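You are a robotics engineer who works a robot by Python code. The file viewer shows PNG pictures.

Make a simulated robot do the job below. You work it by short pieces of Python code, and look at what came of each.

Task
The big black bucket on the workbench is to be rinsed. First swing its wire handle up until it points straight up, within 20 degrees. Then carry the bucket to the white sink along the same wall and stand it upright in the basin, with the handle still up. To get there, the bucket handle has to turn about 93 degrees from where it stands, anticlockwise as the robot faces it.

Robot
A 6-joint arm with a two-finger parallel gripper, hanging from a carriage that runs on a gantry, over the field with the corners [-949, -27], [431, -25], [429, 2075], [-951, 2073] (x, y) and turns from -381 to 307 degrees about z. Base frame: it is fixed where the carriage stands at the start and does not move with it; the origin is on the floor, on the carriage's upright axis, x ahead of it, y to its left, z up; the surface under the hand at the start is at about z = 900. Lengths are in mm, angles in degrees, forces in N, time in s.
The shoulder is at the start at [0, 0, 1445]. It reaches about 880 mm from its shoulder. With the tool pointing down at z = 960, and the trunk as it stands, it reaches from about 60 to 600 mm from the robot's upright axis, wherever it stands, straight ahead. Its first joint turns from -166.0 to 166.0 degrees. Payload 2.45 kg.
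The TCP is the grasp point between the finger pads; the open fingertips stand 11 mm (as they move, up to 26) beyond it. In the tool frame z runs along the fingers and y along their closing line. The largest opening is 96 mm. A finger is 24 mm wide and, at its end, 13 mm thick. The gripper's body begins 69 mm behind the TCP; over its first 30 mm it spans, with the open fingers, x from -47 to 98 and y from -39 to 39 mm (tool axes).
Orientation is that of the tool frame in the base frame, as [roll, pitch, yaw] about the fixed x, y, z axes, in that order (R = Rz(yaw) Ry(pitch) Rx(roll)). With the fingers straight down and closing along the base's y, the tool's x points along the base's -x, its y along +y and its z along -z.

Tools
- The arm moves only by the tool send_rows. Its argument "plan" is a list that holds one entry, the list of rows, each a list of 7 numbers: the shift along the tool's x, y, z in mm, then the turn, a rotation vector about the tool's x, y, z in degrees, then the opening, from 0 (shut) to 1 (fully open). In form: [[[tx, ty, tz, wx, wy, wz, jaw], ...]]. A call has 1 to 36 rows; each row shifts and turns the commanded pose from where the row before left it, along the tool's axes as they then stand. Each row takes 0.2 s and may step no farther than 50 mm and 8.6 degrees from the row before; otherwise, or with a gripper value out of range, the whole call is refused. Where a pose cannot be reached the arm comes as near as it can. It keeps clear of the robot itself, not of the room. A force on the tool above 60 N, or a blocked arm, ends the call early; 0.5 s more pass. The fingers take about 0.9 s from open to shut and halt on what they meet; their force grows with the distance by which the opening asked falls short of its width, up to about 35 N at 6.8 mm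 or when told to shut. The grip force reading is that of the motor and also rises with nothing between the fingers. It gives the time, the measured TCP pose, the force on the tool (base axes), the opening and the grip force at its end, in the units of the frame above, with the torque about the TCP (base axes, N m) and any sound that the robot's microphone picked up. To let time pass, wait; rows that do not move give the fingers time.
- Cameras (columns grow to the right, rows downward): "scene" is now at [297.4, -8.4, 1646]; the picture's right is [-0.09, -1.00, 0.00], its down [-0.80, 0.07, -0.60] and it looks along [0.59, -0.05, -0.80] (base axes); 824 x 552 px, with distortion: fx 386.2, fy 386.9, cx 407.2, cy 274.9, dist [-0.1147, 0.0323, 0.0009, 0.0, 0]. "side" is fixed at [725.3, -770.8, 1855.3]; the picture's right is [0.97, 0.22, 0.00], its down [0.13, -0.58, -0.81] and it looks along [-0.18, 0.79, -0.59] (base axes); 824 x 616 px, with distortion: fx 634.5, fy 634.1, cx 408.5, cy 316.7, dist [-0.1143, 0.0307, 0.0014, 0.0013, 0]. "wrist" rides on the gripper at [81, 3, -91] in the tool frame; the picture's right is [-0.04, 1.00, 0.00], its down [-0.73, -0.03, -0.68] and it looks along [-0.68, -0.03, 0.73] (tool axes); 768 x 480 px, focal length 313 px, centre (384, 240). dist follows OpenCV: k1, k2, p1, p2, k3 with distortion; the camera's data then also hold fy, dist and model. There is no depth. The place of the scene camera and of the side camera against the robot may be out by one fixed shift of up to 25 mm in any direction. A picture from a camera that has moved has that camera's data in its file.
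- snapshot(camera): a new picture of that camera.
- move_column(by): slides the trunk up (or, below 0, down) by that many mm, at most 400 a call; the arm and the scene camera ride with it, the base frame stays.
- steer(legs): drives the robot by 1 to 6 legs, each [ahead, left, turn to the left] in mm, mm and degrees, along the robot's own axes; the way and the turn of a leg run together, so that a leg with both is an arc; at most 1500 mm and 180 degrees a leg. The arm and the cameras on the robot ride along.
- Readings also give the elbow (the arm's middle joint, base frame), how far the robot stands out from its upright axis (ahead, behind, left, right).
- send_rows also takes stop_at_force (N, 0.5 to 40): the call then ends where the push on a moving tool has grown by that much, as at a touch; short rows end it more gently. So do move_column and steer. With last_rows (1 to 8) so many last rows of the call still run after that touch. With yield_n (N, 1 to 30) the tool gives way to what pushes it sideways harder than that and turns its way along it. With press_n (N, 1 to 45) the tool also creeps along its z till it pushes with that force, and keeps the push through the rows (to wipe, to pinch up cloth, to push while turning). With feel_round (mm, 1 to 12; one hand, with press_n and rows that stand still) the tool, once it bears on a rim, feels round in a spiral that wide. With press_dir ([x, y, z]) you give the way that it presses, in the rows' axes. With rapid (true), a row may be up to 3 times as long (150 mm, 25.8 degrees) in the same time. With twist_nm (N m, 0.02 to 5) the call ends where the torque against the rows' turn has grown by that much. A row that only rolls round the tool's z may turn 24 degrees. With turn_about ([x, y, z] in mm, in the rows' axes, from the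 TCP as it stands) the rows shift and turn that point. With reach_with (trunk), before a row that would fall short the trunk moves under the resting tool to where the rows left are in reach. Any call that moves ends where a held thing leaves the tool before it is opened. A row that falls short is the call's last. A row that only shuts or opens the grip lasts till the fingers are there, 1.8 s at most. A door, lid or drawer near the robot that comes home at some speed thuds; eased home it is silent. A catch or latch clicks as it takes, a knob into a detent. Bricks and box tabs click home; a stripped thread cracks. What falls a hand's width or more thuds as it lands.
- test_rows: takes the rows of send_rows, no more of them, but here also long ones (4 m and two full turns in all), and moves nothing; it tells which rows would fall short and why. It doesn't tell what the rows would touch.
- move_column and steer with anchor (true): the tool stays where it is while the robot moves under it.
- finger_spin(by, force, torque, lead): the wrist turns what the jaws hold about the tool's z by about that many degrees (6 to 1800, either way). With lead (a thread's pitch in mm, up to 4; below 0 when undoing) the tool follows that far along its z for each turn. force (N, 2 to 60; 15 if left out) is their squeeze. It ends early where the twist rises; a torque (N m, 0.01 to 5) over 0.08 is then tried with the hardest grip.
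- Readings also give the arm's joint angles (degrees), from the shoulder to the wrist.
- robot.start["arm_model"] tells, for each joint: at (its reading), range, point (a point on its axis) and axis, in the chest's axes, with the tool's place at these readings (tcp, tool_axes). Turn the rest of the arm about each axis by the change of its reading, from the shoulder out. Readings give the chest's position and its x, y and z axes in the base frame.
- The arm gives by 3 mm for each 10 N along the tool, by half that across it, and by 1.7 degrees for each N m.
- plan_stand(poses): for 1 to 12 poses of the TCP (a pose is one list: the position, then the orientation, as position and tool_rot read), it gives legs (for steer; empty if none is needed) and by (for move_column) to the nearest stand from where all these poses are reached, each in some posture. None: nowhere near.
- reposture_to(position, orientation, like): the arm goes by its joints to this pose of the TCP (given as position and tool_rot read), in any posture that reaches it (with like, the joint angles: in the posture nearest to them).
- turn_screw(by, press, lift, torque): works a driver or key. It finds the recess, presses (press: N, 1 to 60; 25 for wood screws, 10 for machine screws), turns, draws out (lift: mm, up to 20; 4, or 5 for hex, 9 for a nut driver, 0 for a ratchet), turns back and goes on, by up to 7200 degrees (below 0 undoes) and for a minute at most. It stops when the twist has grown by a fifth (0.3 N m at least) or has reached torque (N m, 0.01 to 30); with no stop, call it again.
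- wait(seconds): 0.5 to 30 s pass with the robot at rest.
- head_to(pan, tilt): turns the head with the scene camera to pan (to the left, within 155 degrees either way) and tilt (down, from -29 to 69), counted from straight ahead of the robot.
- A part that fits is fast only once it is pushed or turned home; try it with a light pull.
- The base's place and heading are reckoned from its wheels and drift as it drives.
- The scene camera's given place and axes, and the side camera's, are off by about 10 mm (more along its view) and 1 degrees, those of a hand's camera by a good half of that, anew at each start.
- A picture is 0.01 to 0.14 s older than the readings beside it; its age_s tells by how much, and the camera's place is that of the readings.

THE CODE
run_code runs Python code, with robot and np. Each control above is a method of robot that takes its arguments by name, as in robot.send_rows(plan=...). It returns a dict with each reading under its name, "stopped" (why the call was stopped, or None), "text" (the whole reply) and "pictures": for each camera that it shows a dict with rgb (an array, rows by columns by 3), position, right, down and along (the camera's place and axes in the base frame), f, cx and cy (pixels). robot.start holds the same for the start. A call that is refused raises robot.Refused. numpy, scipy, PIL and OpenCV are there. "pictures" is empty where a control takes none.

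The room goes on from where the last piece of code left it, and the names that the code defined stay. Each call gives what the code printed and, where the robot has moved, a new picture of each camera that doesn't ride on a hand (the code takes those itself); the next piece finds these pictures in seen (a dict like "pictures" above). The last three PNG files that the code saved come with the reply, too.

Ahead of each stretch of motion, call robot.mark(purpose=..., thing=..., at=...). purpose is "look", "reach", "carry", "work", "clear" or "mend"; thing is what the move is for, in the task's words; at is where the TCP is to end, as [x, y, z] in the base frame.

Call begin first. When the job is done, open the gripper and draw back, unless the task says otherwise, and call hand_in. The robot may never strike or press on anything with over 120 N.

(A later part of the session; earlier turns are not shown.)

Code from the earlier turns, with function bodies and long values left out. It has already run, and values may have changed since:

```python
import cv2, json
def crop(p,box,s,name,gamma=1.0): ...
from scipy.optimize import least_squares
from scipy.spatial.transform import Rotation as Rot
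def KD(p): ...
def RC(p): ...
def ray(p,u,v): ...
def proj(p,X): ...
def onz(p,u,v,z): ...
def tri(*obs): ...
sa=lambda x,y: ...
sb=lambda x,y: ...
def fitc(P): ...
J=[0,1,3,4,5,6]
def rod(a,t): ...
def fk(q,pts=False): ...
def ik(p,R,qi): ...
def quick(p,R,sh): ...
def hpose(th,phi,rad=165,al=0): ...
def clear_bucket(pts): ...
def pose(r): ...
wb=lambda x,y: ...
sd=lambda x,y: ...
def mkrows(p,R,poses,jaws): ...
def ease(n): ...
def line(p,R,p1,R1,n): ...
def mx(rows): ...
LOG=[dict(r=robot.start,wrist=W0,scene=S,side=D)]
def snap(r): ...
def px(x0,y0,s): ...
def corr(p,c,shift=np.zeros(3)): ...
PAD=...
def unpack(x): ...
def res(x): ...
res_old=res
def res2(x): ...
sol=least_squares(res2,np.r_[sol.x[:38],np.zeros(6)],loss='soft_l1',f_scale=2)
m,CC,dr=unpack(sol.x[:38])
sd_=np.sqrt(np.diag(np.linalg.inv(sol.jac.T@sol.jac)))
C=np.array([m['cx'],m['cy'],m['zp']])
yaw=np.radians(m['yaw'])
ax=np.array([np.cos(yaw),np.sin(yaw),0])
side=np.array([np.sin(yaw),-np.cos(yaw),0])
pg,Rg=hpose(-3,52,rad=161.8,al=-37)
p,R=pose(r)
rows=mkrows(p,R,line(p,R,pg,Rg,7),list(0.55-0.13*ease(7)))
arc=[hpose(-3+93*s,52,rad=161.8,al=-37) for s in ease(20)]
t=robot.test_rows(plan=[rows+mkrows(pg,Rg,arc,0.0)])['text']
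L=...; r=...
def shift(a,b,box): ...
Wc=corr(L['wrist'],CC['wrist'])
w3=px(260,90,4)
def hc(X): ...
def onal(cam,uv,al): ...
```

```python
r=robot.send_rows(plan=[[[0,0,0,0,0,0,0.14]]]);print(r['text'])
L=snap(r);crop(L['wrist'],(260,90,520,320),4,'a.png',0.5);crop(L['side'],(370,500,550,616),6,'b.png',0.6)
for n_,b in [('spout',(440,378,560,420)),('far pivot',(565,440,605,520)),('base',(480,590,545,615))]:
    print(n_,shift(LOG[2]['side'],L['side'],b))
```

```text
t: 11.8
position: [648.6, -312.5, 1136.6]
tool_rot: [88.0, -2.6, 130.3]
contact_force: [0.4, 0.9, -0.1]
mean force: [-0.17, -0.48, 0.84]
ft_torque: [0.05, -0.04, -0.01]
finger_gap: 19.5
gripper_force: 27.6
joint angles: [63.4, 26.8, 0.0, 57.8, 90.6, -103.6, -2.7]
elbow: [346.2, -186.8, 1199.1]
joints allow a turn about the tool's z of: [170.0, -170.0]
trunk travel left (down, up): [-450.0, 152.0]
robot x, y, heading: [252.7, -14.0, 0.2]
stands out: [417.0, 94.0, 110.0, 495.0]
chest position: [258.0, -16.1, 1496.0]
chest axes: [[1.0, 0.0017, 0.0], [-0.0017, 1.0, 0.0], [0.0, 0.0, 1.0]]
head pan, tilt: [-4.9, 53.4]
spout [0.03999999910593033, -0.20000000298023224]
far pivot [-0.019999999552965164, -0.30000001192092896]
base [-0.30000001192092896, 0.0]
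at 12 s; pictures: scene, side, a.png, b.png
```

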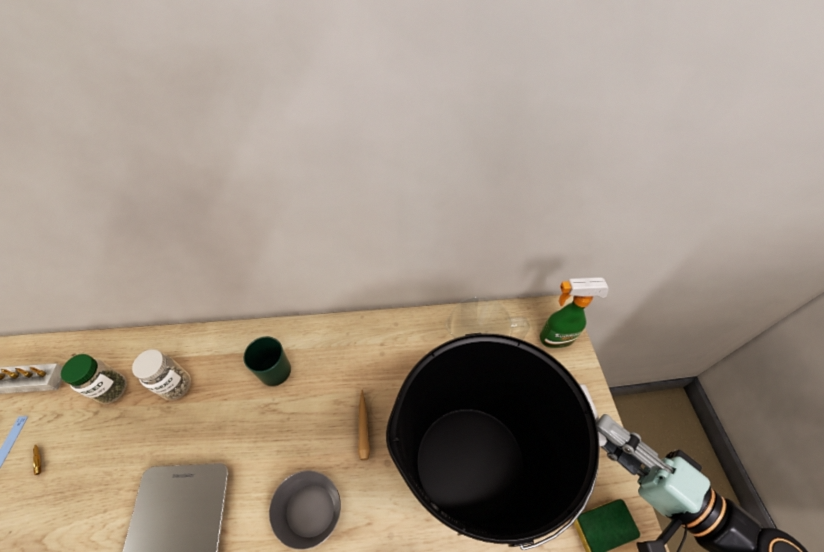

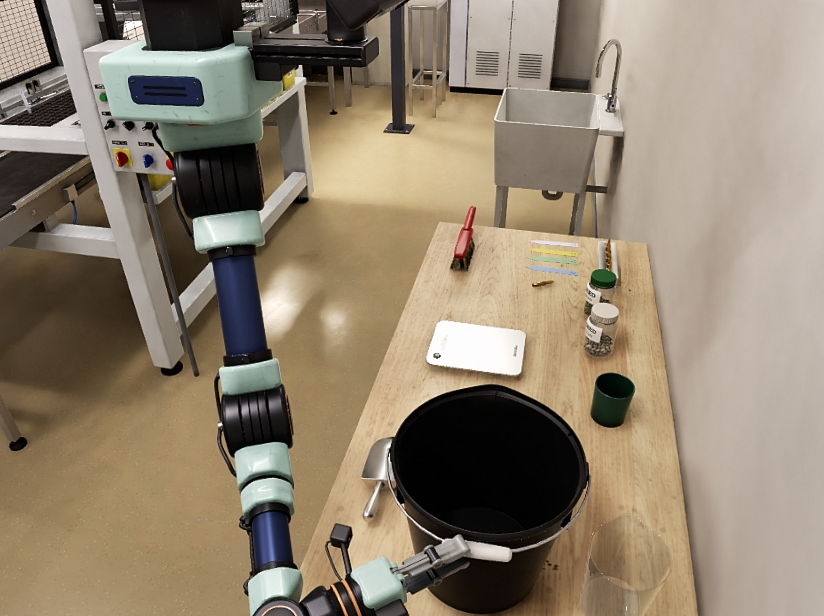

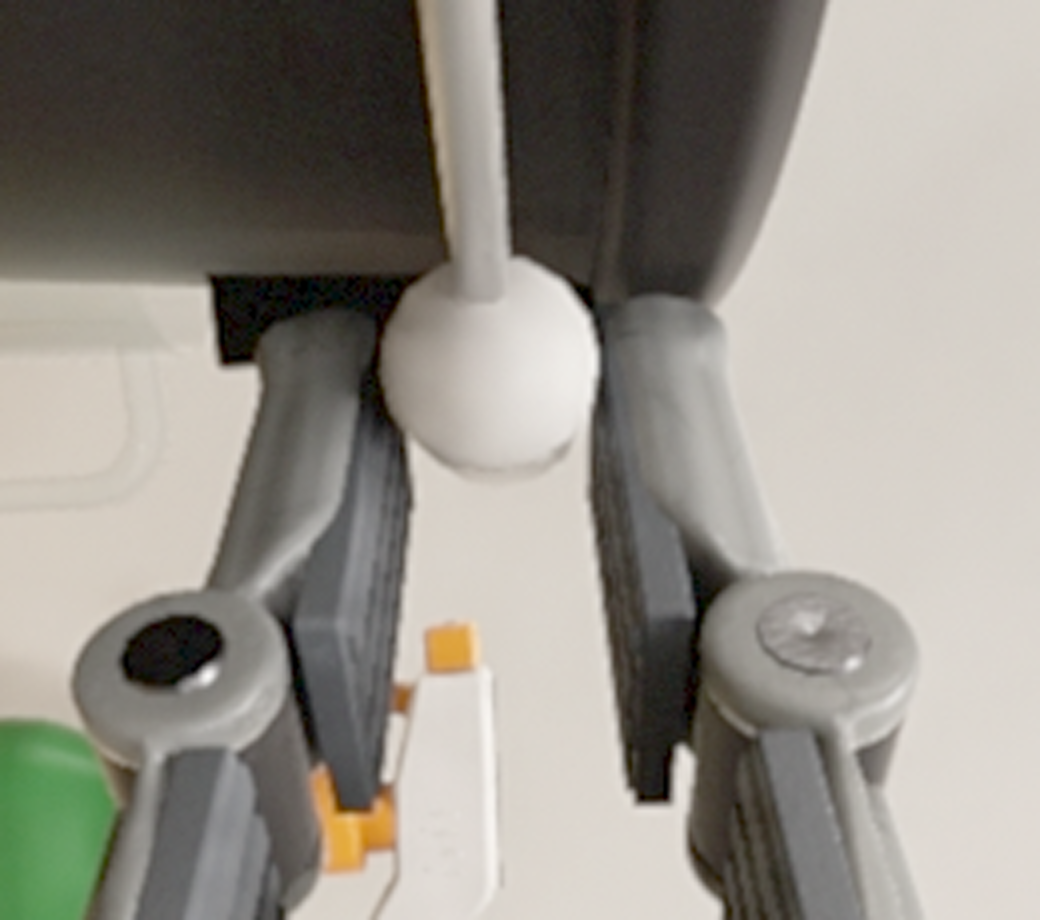

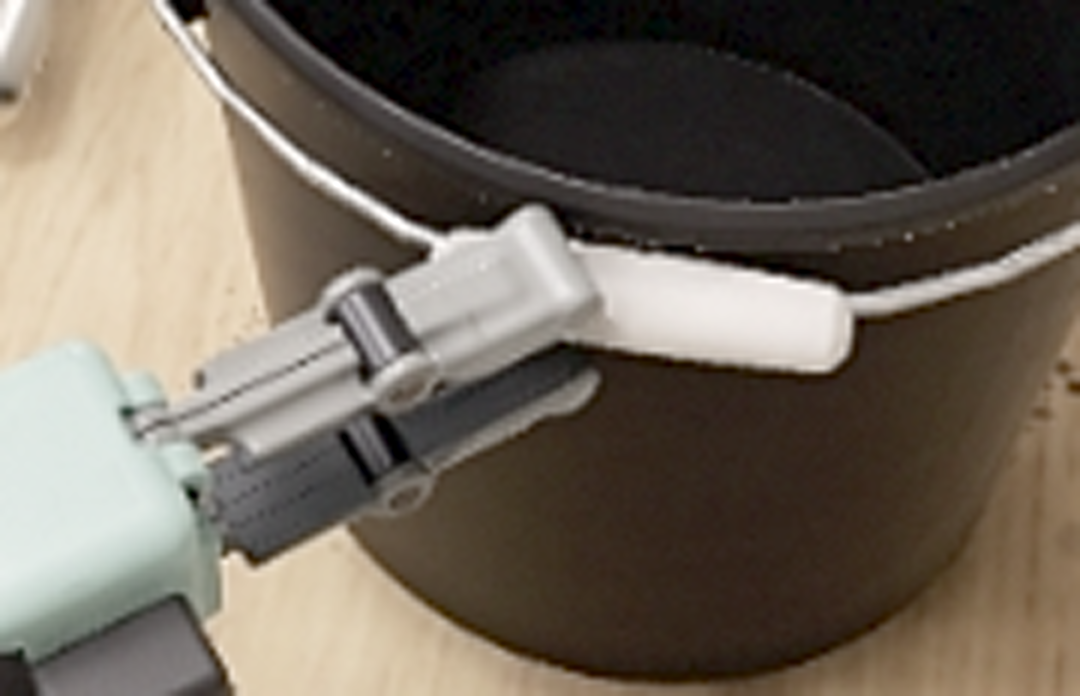

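```python
def arcposes(p,R,deg,n):
    out=[]
    for s in ease(n):
        Q=rod(-ax,np.radians(deg*s));out.append((C+Q@(p-C),Q@R))
    return out
p,R=pose(r);PG,RG_=p.copy(),R.copy()
robot.mark(purpose='work',thing='bucket handle',at=[float(v) for v in arcposes(p,R,92,4)[-1][0]])
rows=mkrows(p,R,arcposes(p,R,35,11),0.14);print(mx(rows))
r=robot.send_rows(plan=[rows],stop_at_force=12);print(r['stopped'],r['text'])
L=snap(r);crop(L['wrist'],(260,90,520,320),4,'a.png',0.5);crop(L['side'],(340,360,620,616),4,'b.png',0.6)
for n_,b in [('spout',(440,378,560,420)),('base',(480,590,545,615))]:
    print(n_,shift(LOG[2]['side'],L['side'],b))
h=hc(pose(r)[0]);print(h,np.hypot(h[1],h[2]),hc(PG))
```

```text
(np.float64(12.52406426649494), np.float64(4.375000000000005))
None t: 16.5
position: [647.5, -286.1, 1232.7]
tool_rot: [110.9, 24.9, 134.8]
contact_force: [-0.1, 0.3, -2.2]
ft_torque: [0.04, 0.11, 0.02]
finger_gap: 19.3
gripper_force: 27.2
joint angles: [61.0, 22.5, 0.0, 97.9, 76.6, -104.9, 1.2]
elbow: [342.7, -164.8, 1182.7]
joints allow a turn about the tool's z of: [170.0, -170.0]
trunk travel left (down, up): [-450.0, 152.0]
robot x, y, heading: [252.7, -14.0, 0.2]
stands out: [417.0, 94.0, 110.0, 458.0]
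chest position: [258.0, -16.0, 1496.0]
chest axes: [[1.0, 0.0017, 0.0], [-0.0017, 1.0, 0.0002], [0.0, -0.0002, 1.0]]
head pan, tilt: [-4.9, 53.3]
spout [-15.789999961853027, 7.079999923706055]
Traceback (most recent call last):
  File "code18", line 13, in <module>
    print(n_,shift(LOG[2]['side'],L['side'],b))
             ~~~~~^^^^^^^^^^^^^^^^^^^^^^^^^^^^
  File "code16", line 5, in shift
    w=np.eye(2,3,dtype=np.float32);cv2.findTransformECC(A,B,w,cv2.MOTION_TRANSLATION,(3,100,1e-6),None,3);return np.round(w[:,2],2).tolist()
                                   ~~~~~~~~~~~~~~~~~~~~^^^^^^^^^^^^^^^^^^^^^^^^^^^^^^^^^^^^^^^^^^^^^^^^^^
cv2.error: OpenCV(4.12.0) /io/opencv/modules/video/src/ecc.cpp:574: error: (-7:Iterations do not converge) NaN encountered. in function 'findTransformECC'
at 17 s; pictures: scene, side, a.png, b.png
```

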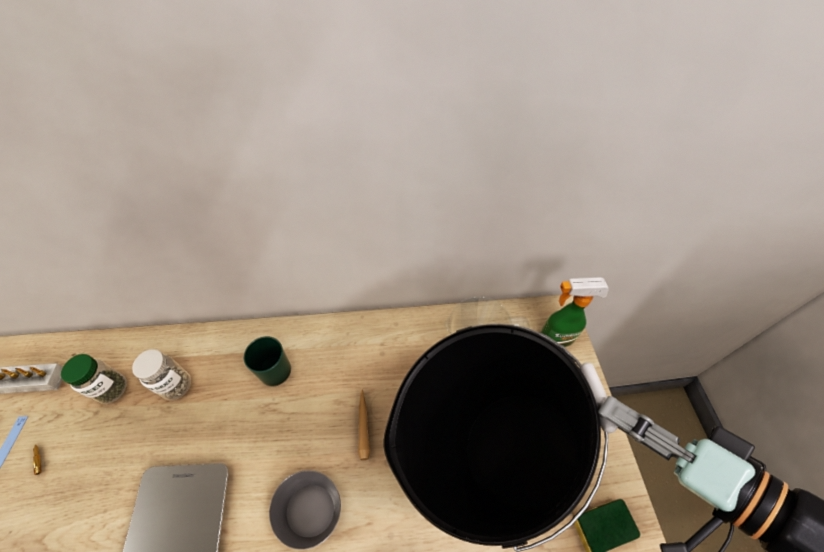

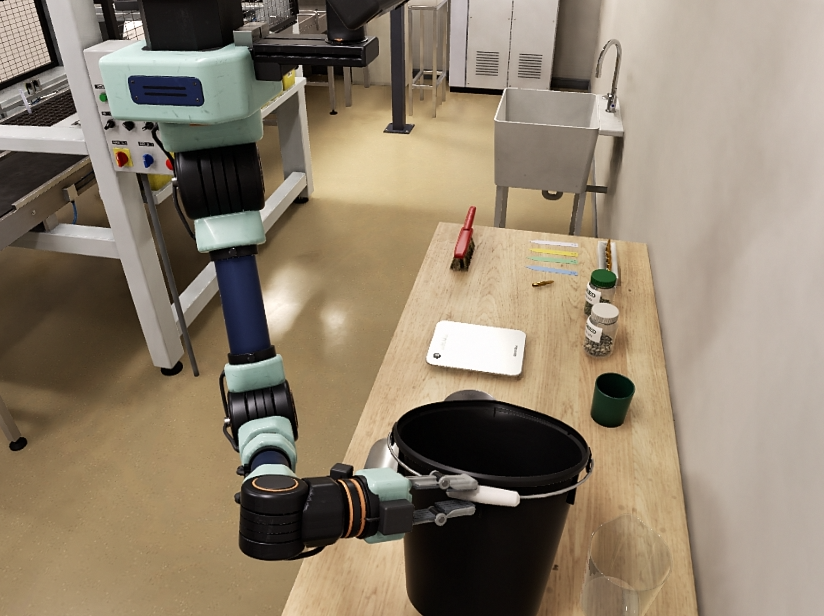

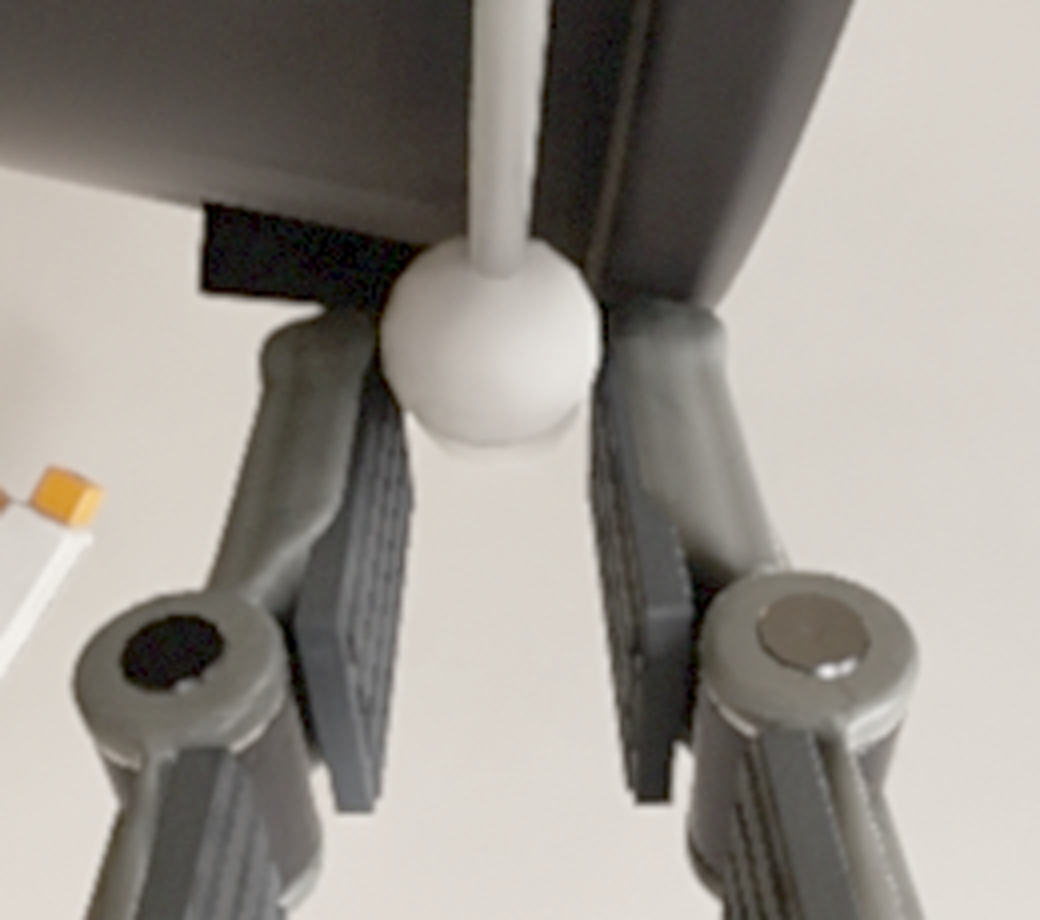

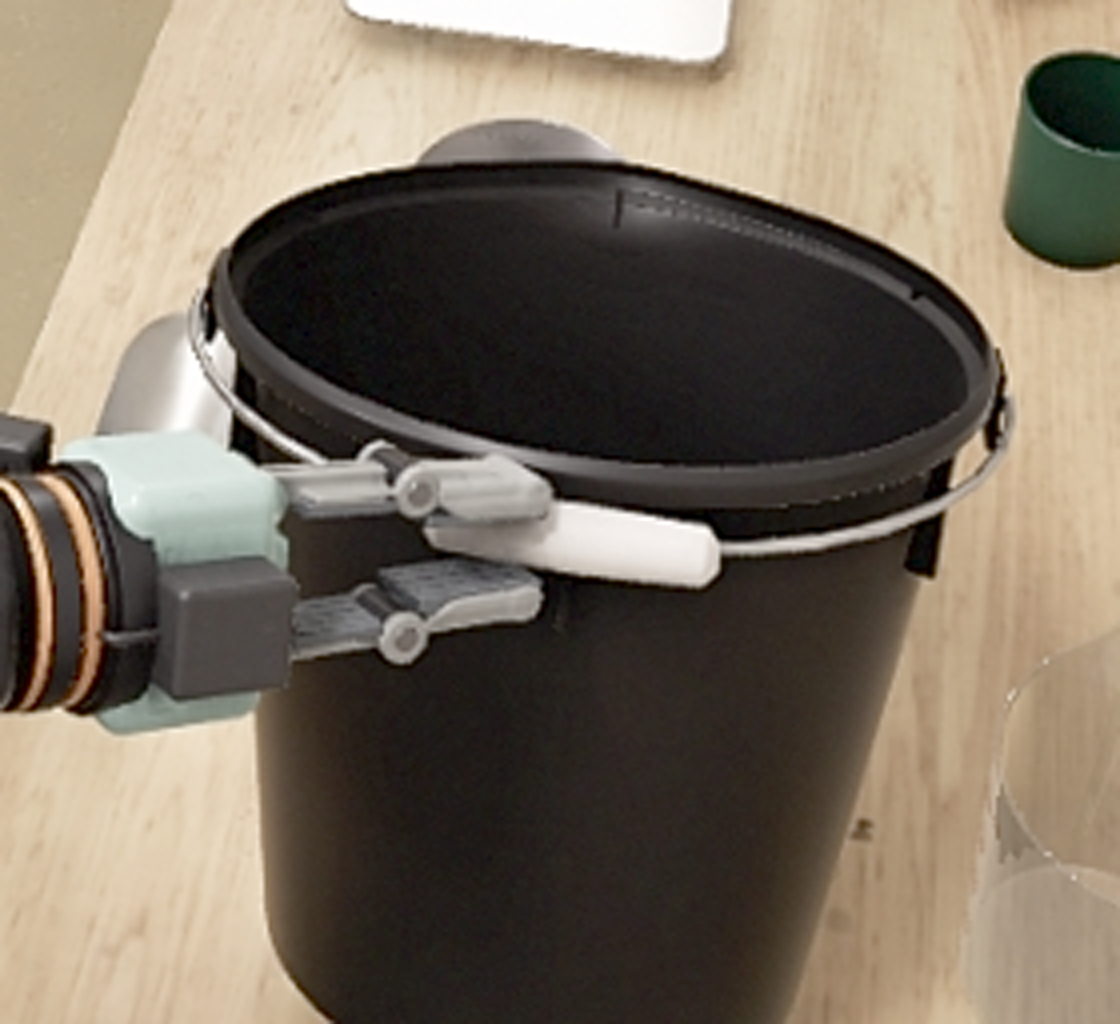

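```python
r=robot.wait(seconds=0.5);print(r['mean force'] if 'mean force' in r else r['text'],r['ft_torque'],r['finger_gap'])
L=snap(r)
crop(L['wrist'],(0,0,620,330),2,'a.png',0.5);crop(L['scene'],(370,310,650,552),4,'b.png',0.45)
def bucket_pts(H,Q):
    # Q: bucket axes (columns: along, -side, up)
    t=np.linspace(0,2*np.pi,73)
    rim=H+np.c_[137.4*np.cos(t),137.4*np.sin(t),0*t+19.7]@Q.T
    base=H+np.c_[101.9*np.cos(t),101.9*np.sin(t),0*t-242.5]@Q.T
    piv=H+np.array([[-143.6,0,0],[143.6,0,0]])@Q.T
    return rim,base,piv
crop(L['wrist'],(260,90,520,320),4,'c.png',0.4)
```

```text
[-0.01, -0.06, -1.88] [-0.03, 0.08, 0.03] 19.3
at 17 s; pictures: scene, side, a.png, b.png, c.png
```

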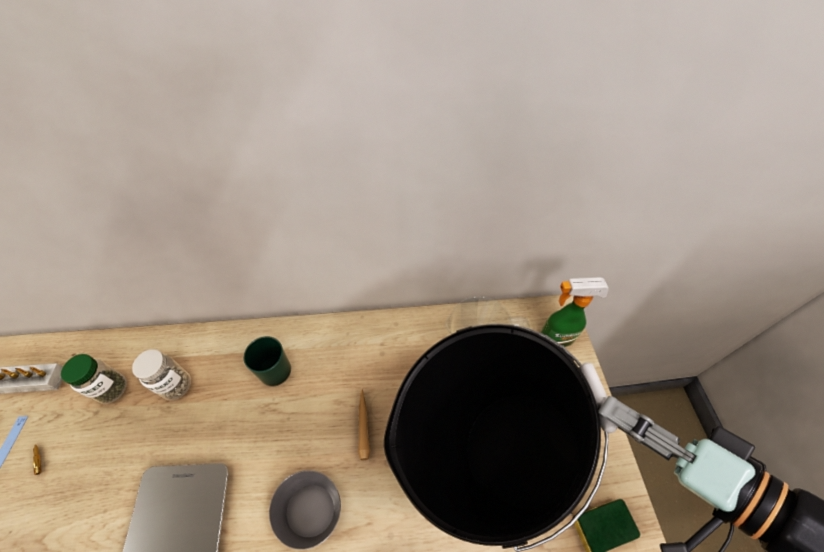

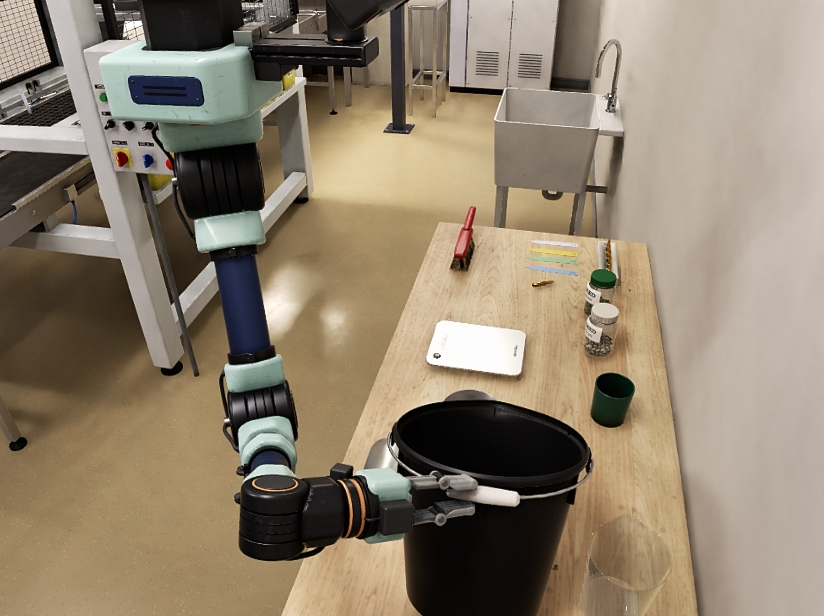

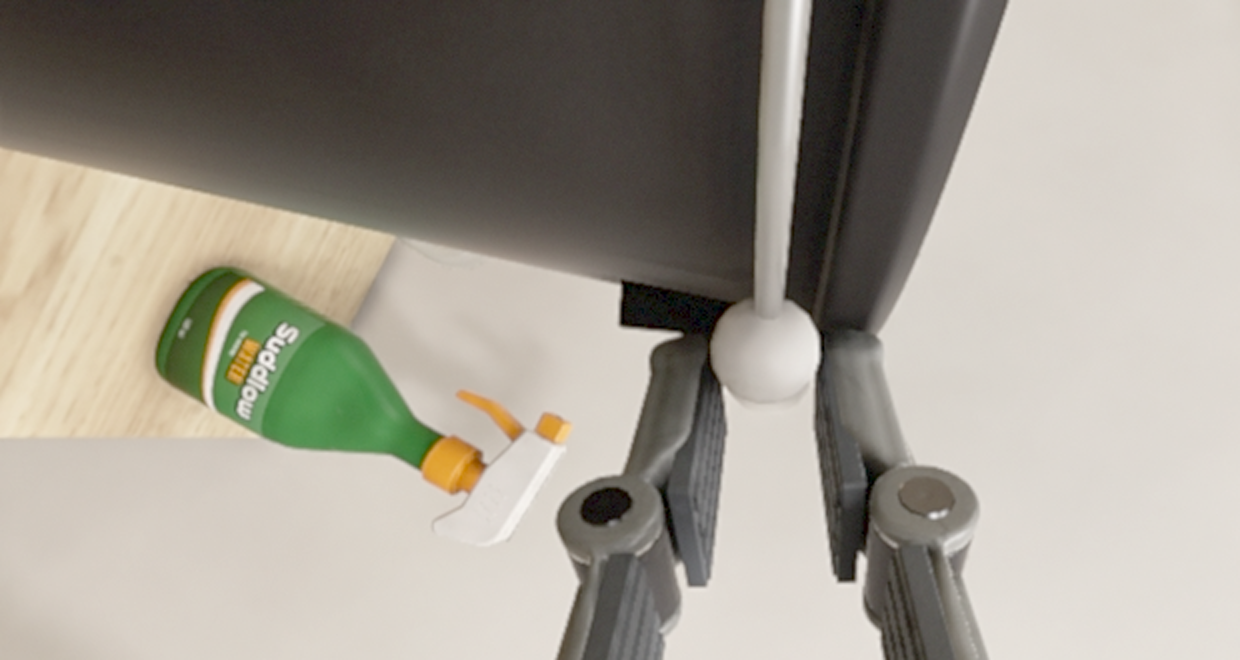

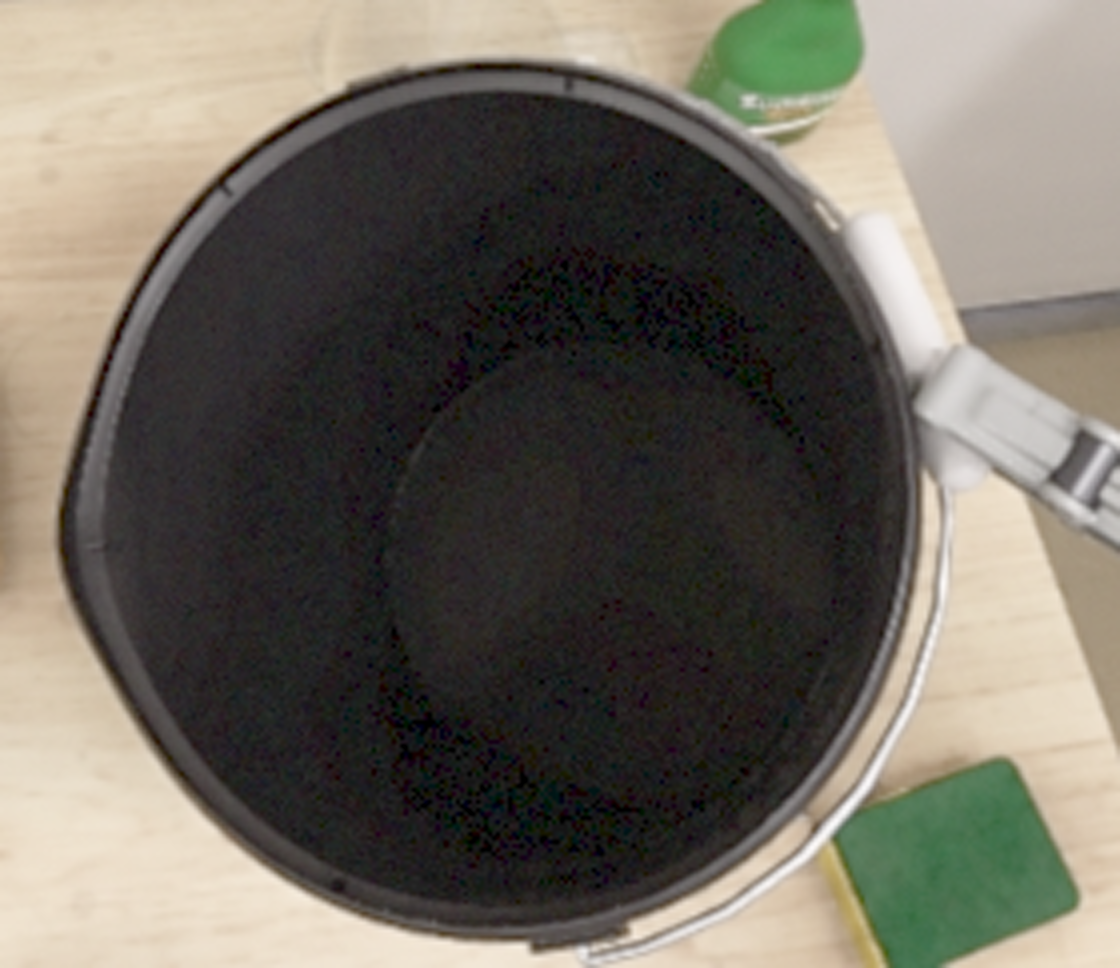

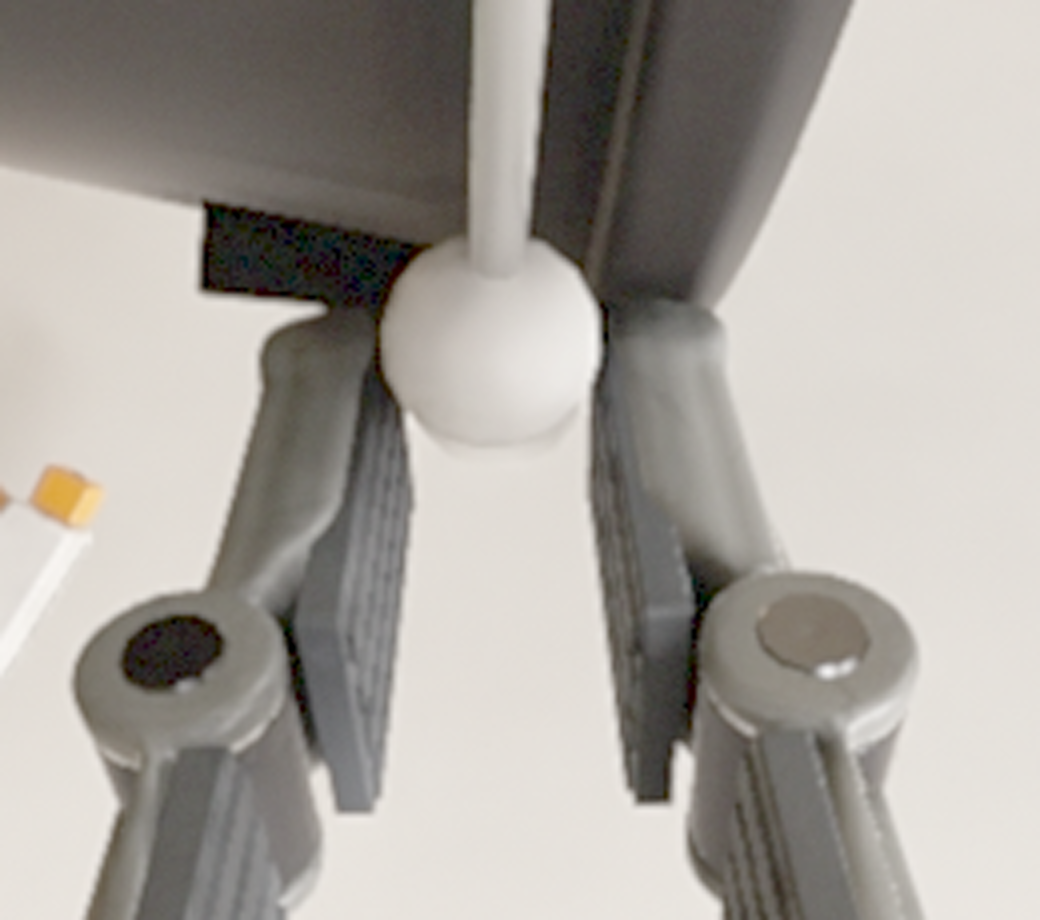

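```python
s5=px(370,310,4);d5=px(340,360,4)
Sc=corr(L['scene'],CC['scene']);Dc=corr(L['side'],CC['side']);Wc=corr(L['wrist'],CC['wrist'])
def onplane(cam,uv,P,n):
    o,d=ray(cam,*uv);return o+d*((P-o)@n)/(d@n)
def fitpose(rims,pts,x0):
    def f(x):
        H=x[:3];Q=Rot.from_euler('xyz',x[3:],degrees=True).as_matrix();out=[]
        for cam,uvs in rims:
            c=H+Q[:,2]*19.7
            out+=[np.linalg.norm(onplane(cam,uv,c,Q[:,2])-c)-137.4 for uv in uvs]
        for cam,X,uv,s in pts: out+=list((proj(cam,H+Q@X)[0]-uv)/s)
        return np.array(out)
    s=least_squares(f,x0);return s.x,s.fun
x,fn=fitpose([(Sc,[s5(*q) for q in [(140,272),(220,172),(300,114),(500,58),(700,110),(830,236),(890,340),(920,520),(893,660),(800,813),(690,897),(450,935),(330,903),(220,830)]]),
 (Dc,[d5(*q) for q in [(270,207),(340,177),(850,230),(920,270),(970,315)]])],
 [(Sc,[-143.6,0,0],s5(586,961),.7),(Dc,[-143.6,0,0],d5(199,295),1.5),(Dc,[143.6,0,0],d5(1010,395),1.5)],[677,-137,1166,-25,0,2.3])
print(x,fn)
H=x[:3];Q=Rot.from_euler('xyz',x[3:],degrees=True).as_matrix()
rim,base,piv=bucket_pts(H,Q);E=base[base[:,2].argmin()];print('E',E)
print('grip far',tri((Sc,*s5(864,219)),(Dc,*d5(716,556))))
p,R=pose(r)
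for nm,X in [('up corner',[11.6,10,26]),('up back',[11.6,20,26]),('low corner',[11.6,-10,26]),('low back',[11.6,-20,26])]:
    b=Q.T@(p+R@X-H);print(nm,b,np.hypot(b[0],b[1]))
o,d=ray(Wc,*w3(492,338));G=onplane(Wc,w3(492,338),H-38*Q[:,0],Q[:,0]);print('G',G,Q.T@(G-H),R.T@(G-p))
```

```text
[ 677.3 -136.4 1164.9  -23.9    0.8    1.8] [ 0.4  0.5  0.4  1.8  1.8 -1.1 -0.2 -0.1 -0.1  0.1  0.3 -0.9 -0.1  0.2
 -1.1  0.7  0.8 -1.5 -2.   0.3 -1.3  1.5 -0.6 -1.   2. ]
E [ 673.6 -141.4  901.9]
grip far (array([ 725.4, -266.8, 1224.3]), [0.2, 0.2])
up corner [ -22.2 -137.2    7.8] 138.9375322064511
up back [ -22.4 -135.7   17.7] 137.57247795567724
low corner [ -21.7 -140.   -11.9] 141.67220507518897
low back [ -21.5 -141.4  -21.8] 143.0417364315774
G [ 644.  -266.1 1222.4] [ -38.  -140.7    0.1] [19.5  2.2 11.9]
at 17 s; pictures: none, as the robot has not moved
```

```python
def rot_about(p,R,P,a,deg,n,dp=np.zeros(3)):
    out=[]
    for s in ease(n):
        M=rod(a,np.radians(deg*s));out.append((P+M@(p-P)+dp*s,M@R))
    return out
ps=rot_about(p,R,G,Q[:,0],4,4)
robot.mark(purpose='mend',thing='bucket handle',at=[float(v) for v in ps[-1][0]])
rows=mkrows(p,R,ps,0.14)+[[0,0,0,0,0,0,0.14]]*2
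r=robot.send_rows(plan=[rows],stop_at_force=10);print(r['stopped'],r['text'])
L=snap(r);crop(L['wrist'],(260,90,520,320),4,'a.png',0.4);crop(L['side'],(340,360,620,616),4,'b.png',0.6);crop(L['scene'],(370,310,650,552),4,'c.png',0.45)
```

```text
None t: 18.4
position: [646.6, -287.3, 1232.1]
tool_rot: [107.9, 22.0, 133.5]
contact_force: [-0.4, -0.2, -1.2]
mean force: [-0.37, -0.28, -1.31]
ft_torque: [-0.22, -0.02, -0.04]
finger_gap: 19.3
gripper_force: 26.9
joint angles: [61.5, 22.5, 0.0, 96.0, 78.7, -104.6, 2.7]
elbow: [339.2, -162.8, 1183.0]
joints allow a turn about the tool's z of: [170.0, -170.0]
trunk travel left (down, up): [-450.0, 152.0]
robot x, y, heading: [252.7, -14.0, 0.2]
stands out: [416.0, 94.0, 110.0, 463.0]
chest position: [258.0, -16.1, 1496.0]
chest axes: [[1.0, 0.0017, -0.0001], [-0.0017, 1.0, 0.0], [0.0001, 0.0, 1.0]]
head pan, tilt: [-4.9, 53.4]
at 18 s; pictures: scene, side, a.png, b.png, c.png
```

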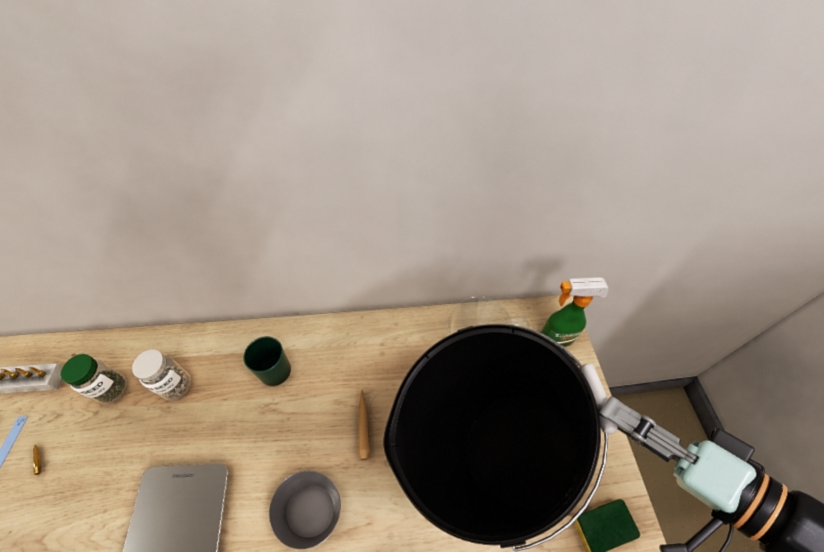

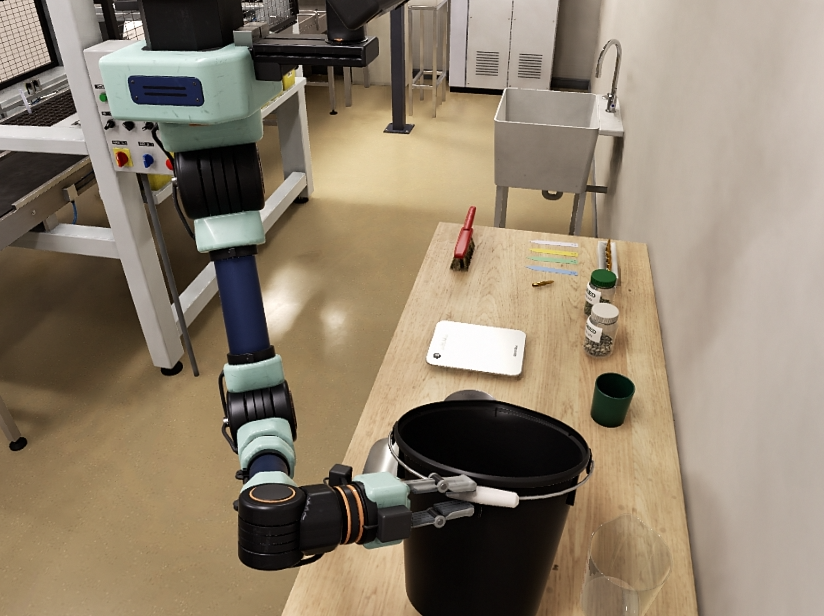

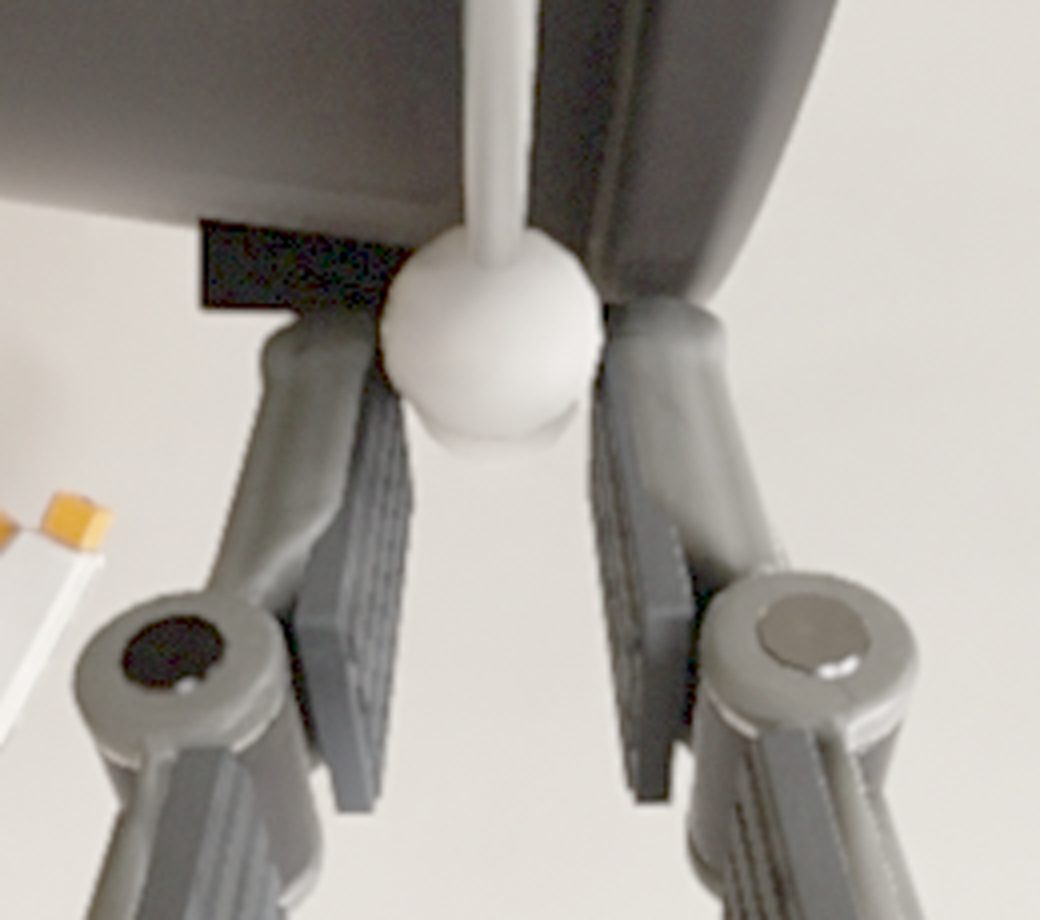

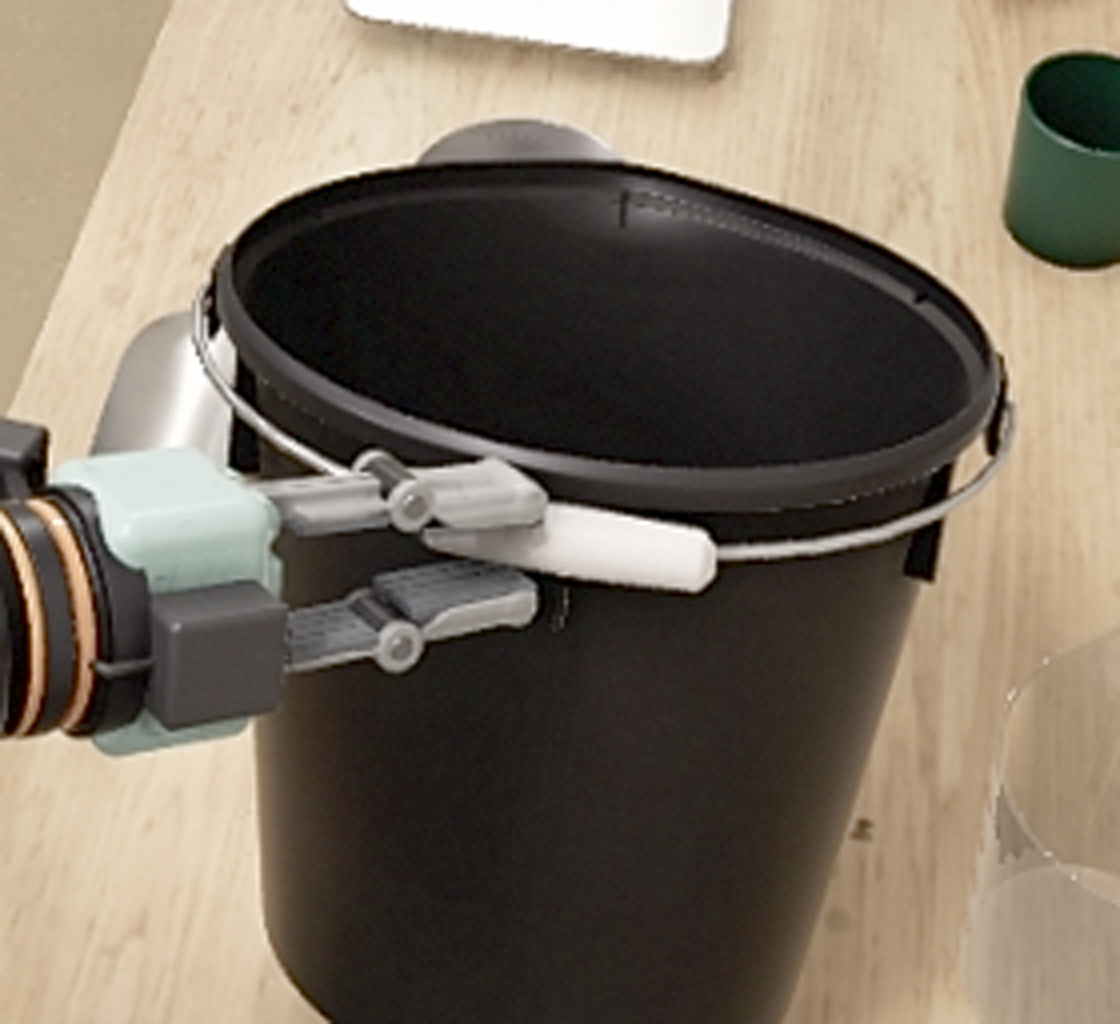

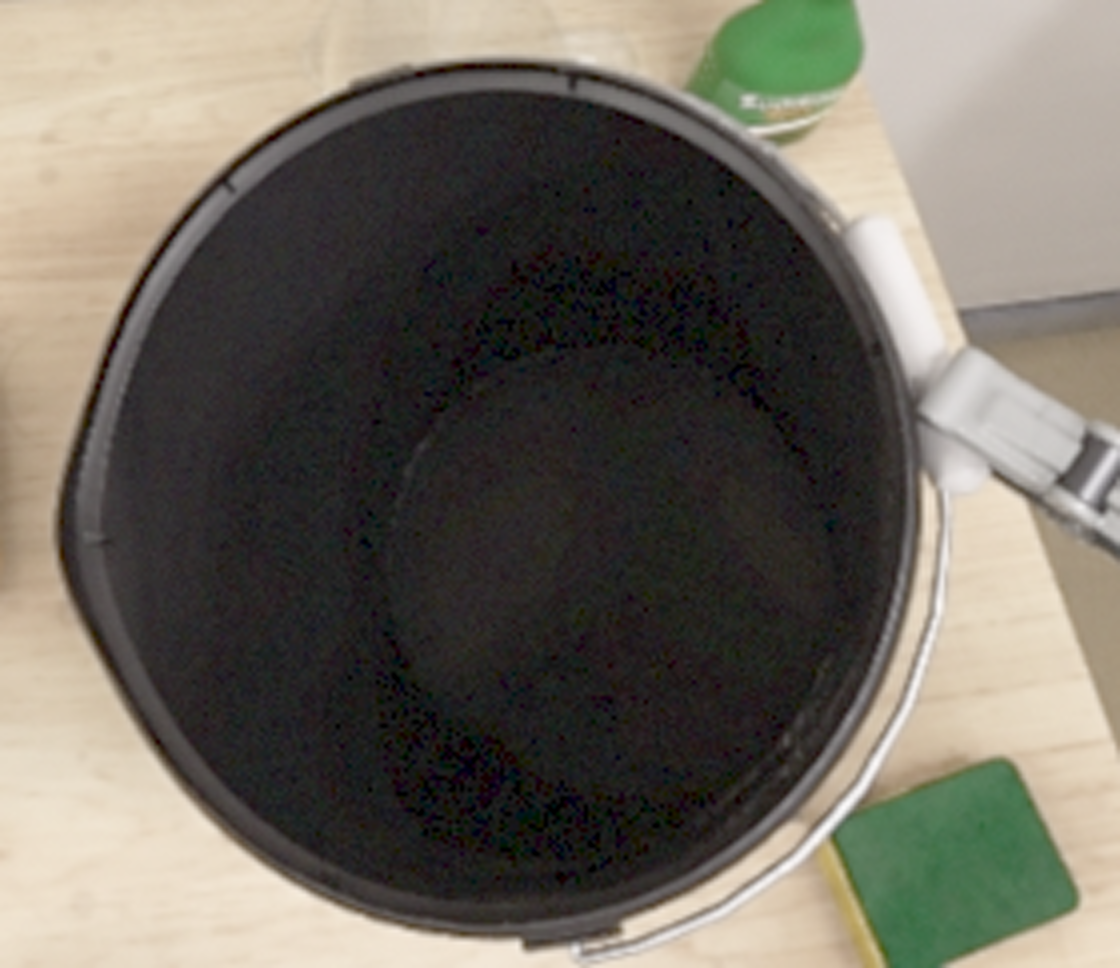

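```python
p,R=pose(r)
A_=np.array([np.cos(np.radians(1.0)),np.sin(np.radians(1.0)),0])
def mendpose(p,R,H,db,da):
    H1=E+rod(A_,np.radians(db))@(H-E);M=rod(-A_,np.radians(da))
    return H1+M@(p-H),M@R
Pm,Rm,Hm=p.copy(),R.copy(),H.copy()
full=[mendpose(p,R,H,24*s,36*s) for s in np.linspace(.1,1,10)]+[mendpose(p,R,H,24,36+30*s) for s in np.linspace(.2,1,5)]
print(robot.test_rows(plan=[mkrows(p,R,full,.14)])['text'])
q=np.array(r['joint angles'])[J]
for a,b in full[1::2]+full[-1:]:
    q,e=ik(a-np.array(r['chest position']),b,q);print(a,q,round(e,1))
ps=[mendpose(p,R,H,6*s,9*s) for s in ease(6)]
robot.mark(purpose='mend',thing='bucket handle',at=[float(v) for v in full[9][0]])
r=robot.send_rows(plan=[mkrows(p,R,ps,0.14)],stop_at_force=8);print(r['stopped'],r['text'])
L=snap(r);crop(L['wrist'],(260,90,520,320),4,'a.png',0.4);crop(L['side'],(340,360,620,616),4,'b.png',0.6);crop(L['scene'],(370,310,650,552),4,'c.png',0.45)
```

```text
every row is in reach
[ 646.8 -299.7 1249.9] [  61.5   25.1   98.4   75.6 -106.1    1. ] 0.0
[ 647.  -309.8 1264.5] [  61.4   27.2  100.8   72.1 -107.4   -1.3] 0.0
[ 647.1 -317.6 1275.7] [  61.2   28.7  103.3   68.5 -108.5   -4.3] 0.0
[ 647.2 -323.1 1283.2] [  60.7   29.6  106.1   64.6 -109.2   -7.8] 0.0
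[ 647.3 -326.5 1286.9] [  59.9   29.6  109.1   60.3 -109.5  -11.9] 0.0
[ 646.7 -295.  1300.9] [  55.7   26.8  121.1   52.4 -111.   -14.3] 0.0
[ 646.1 -261.3 1308. ] [  49.8   23.4  131.9   42.3 -111.9  -18.7] 0.0
[ 645.8 -244.1 1308.8] [  46.1   21.3  136.7   36.2 -111.8  -21.7] 0.0
None t: 20.3
position: [646.7, -302.8, 1253.6]
tool_rot: [114.8, 28.0, 136.5]
contact_force: [0.2, -1.5, -0.1]
ft_torque: [-0.04, -0.03, -0.03]
finger_gap: 19.3
gripper_force: 27.3
joint angles: [61.7, 25.9, 0.0, 98.7, 74.8, -106.8, 0.9]
elbow: [347.7, -180.1, 1190.3]
joints allow a turn about the tool's z of: [170.0, -170.0]
trunk travel left (down, up): [-450.0, 152.0]
robot x, y, heading: [252.7, -14.0, 0.2]
stands out: [416.0, 94.0, 109.0, 468.0]
chest position: [258.0, -16.1, 1496.0]
chest axes: [[1.0, 0.0016, -0.0001], [-0.0016, 1.0, -0.0001], [0.0001, 0.0001, 1.0]]
head pan, tilt: [-4.9, 53.4]
at 20 s; pictures: scene, side, a.png, b.png, c.png
```

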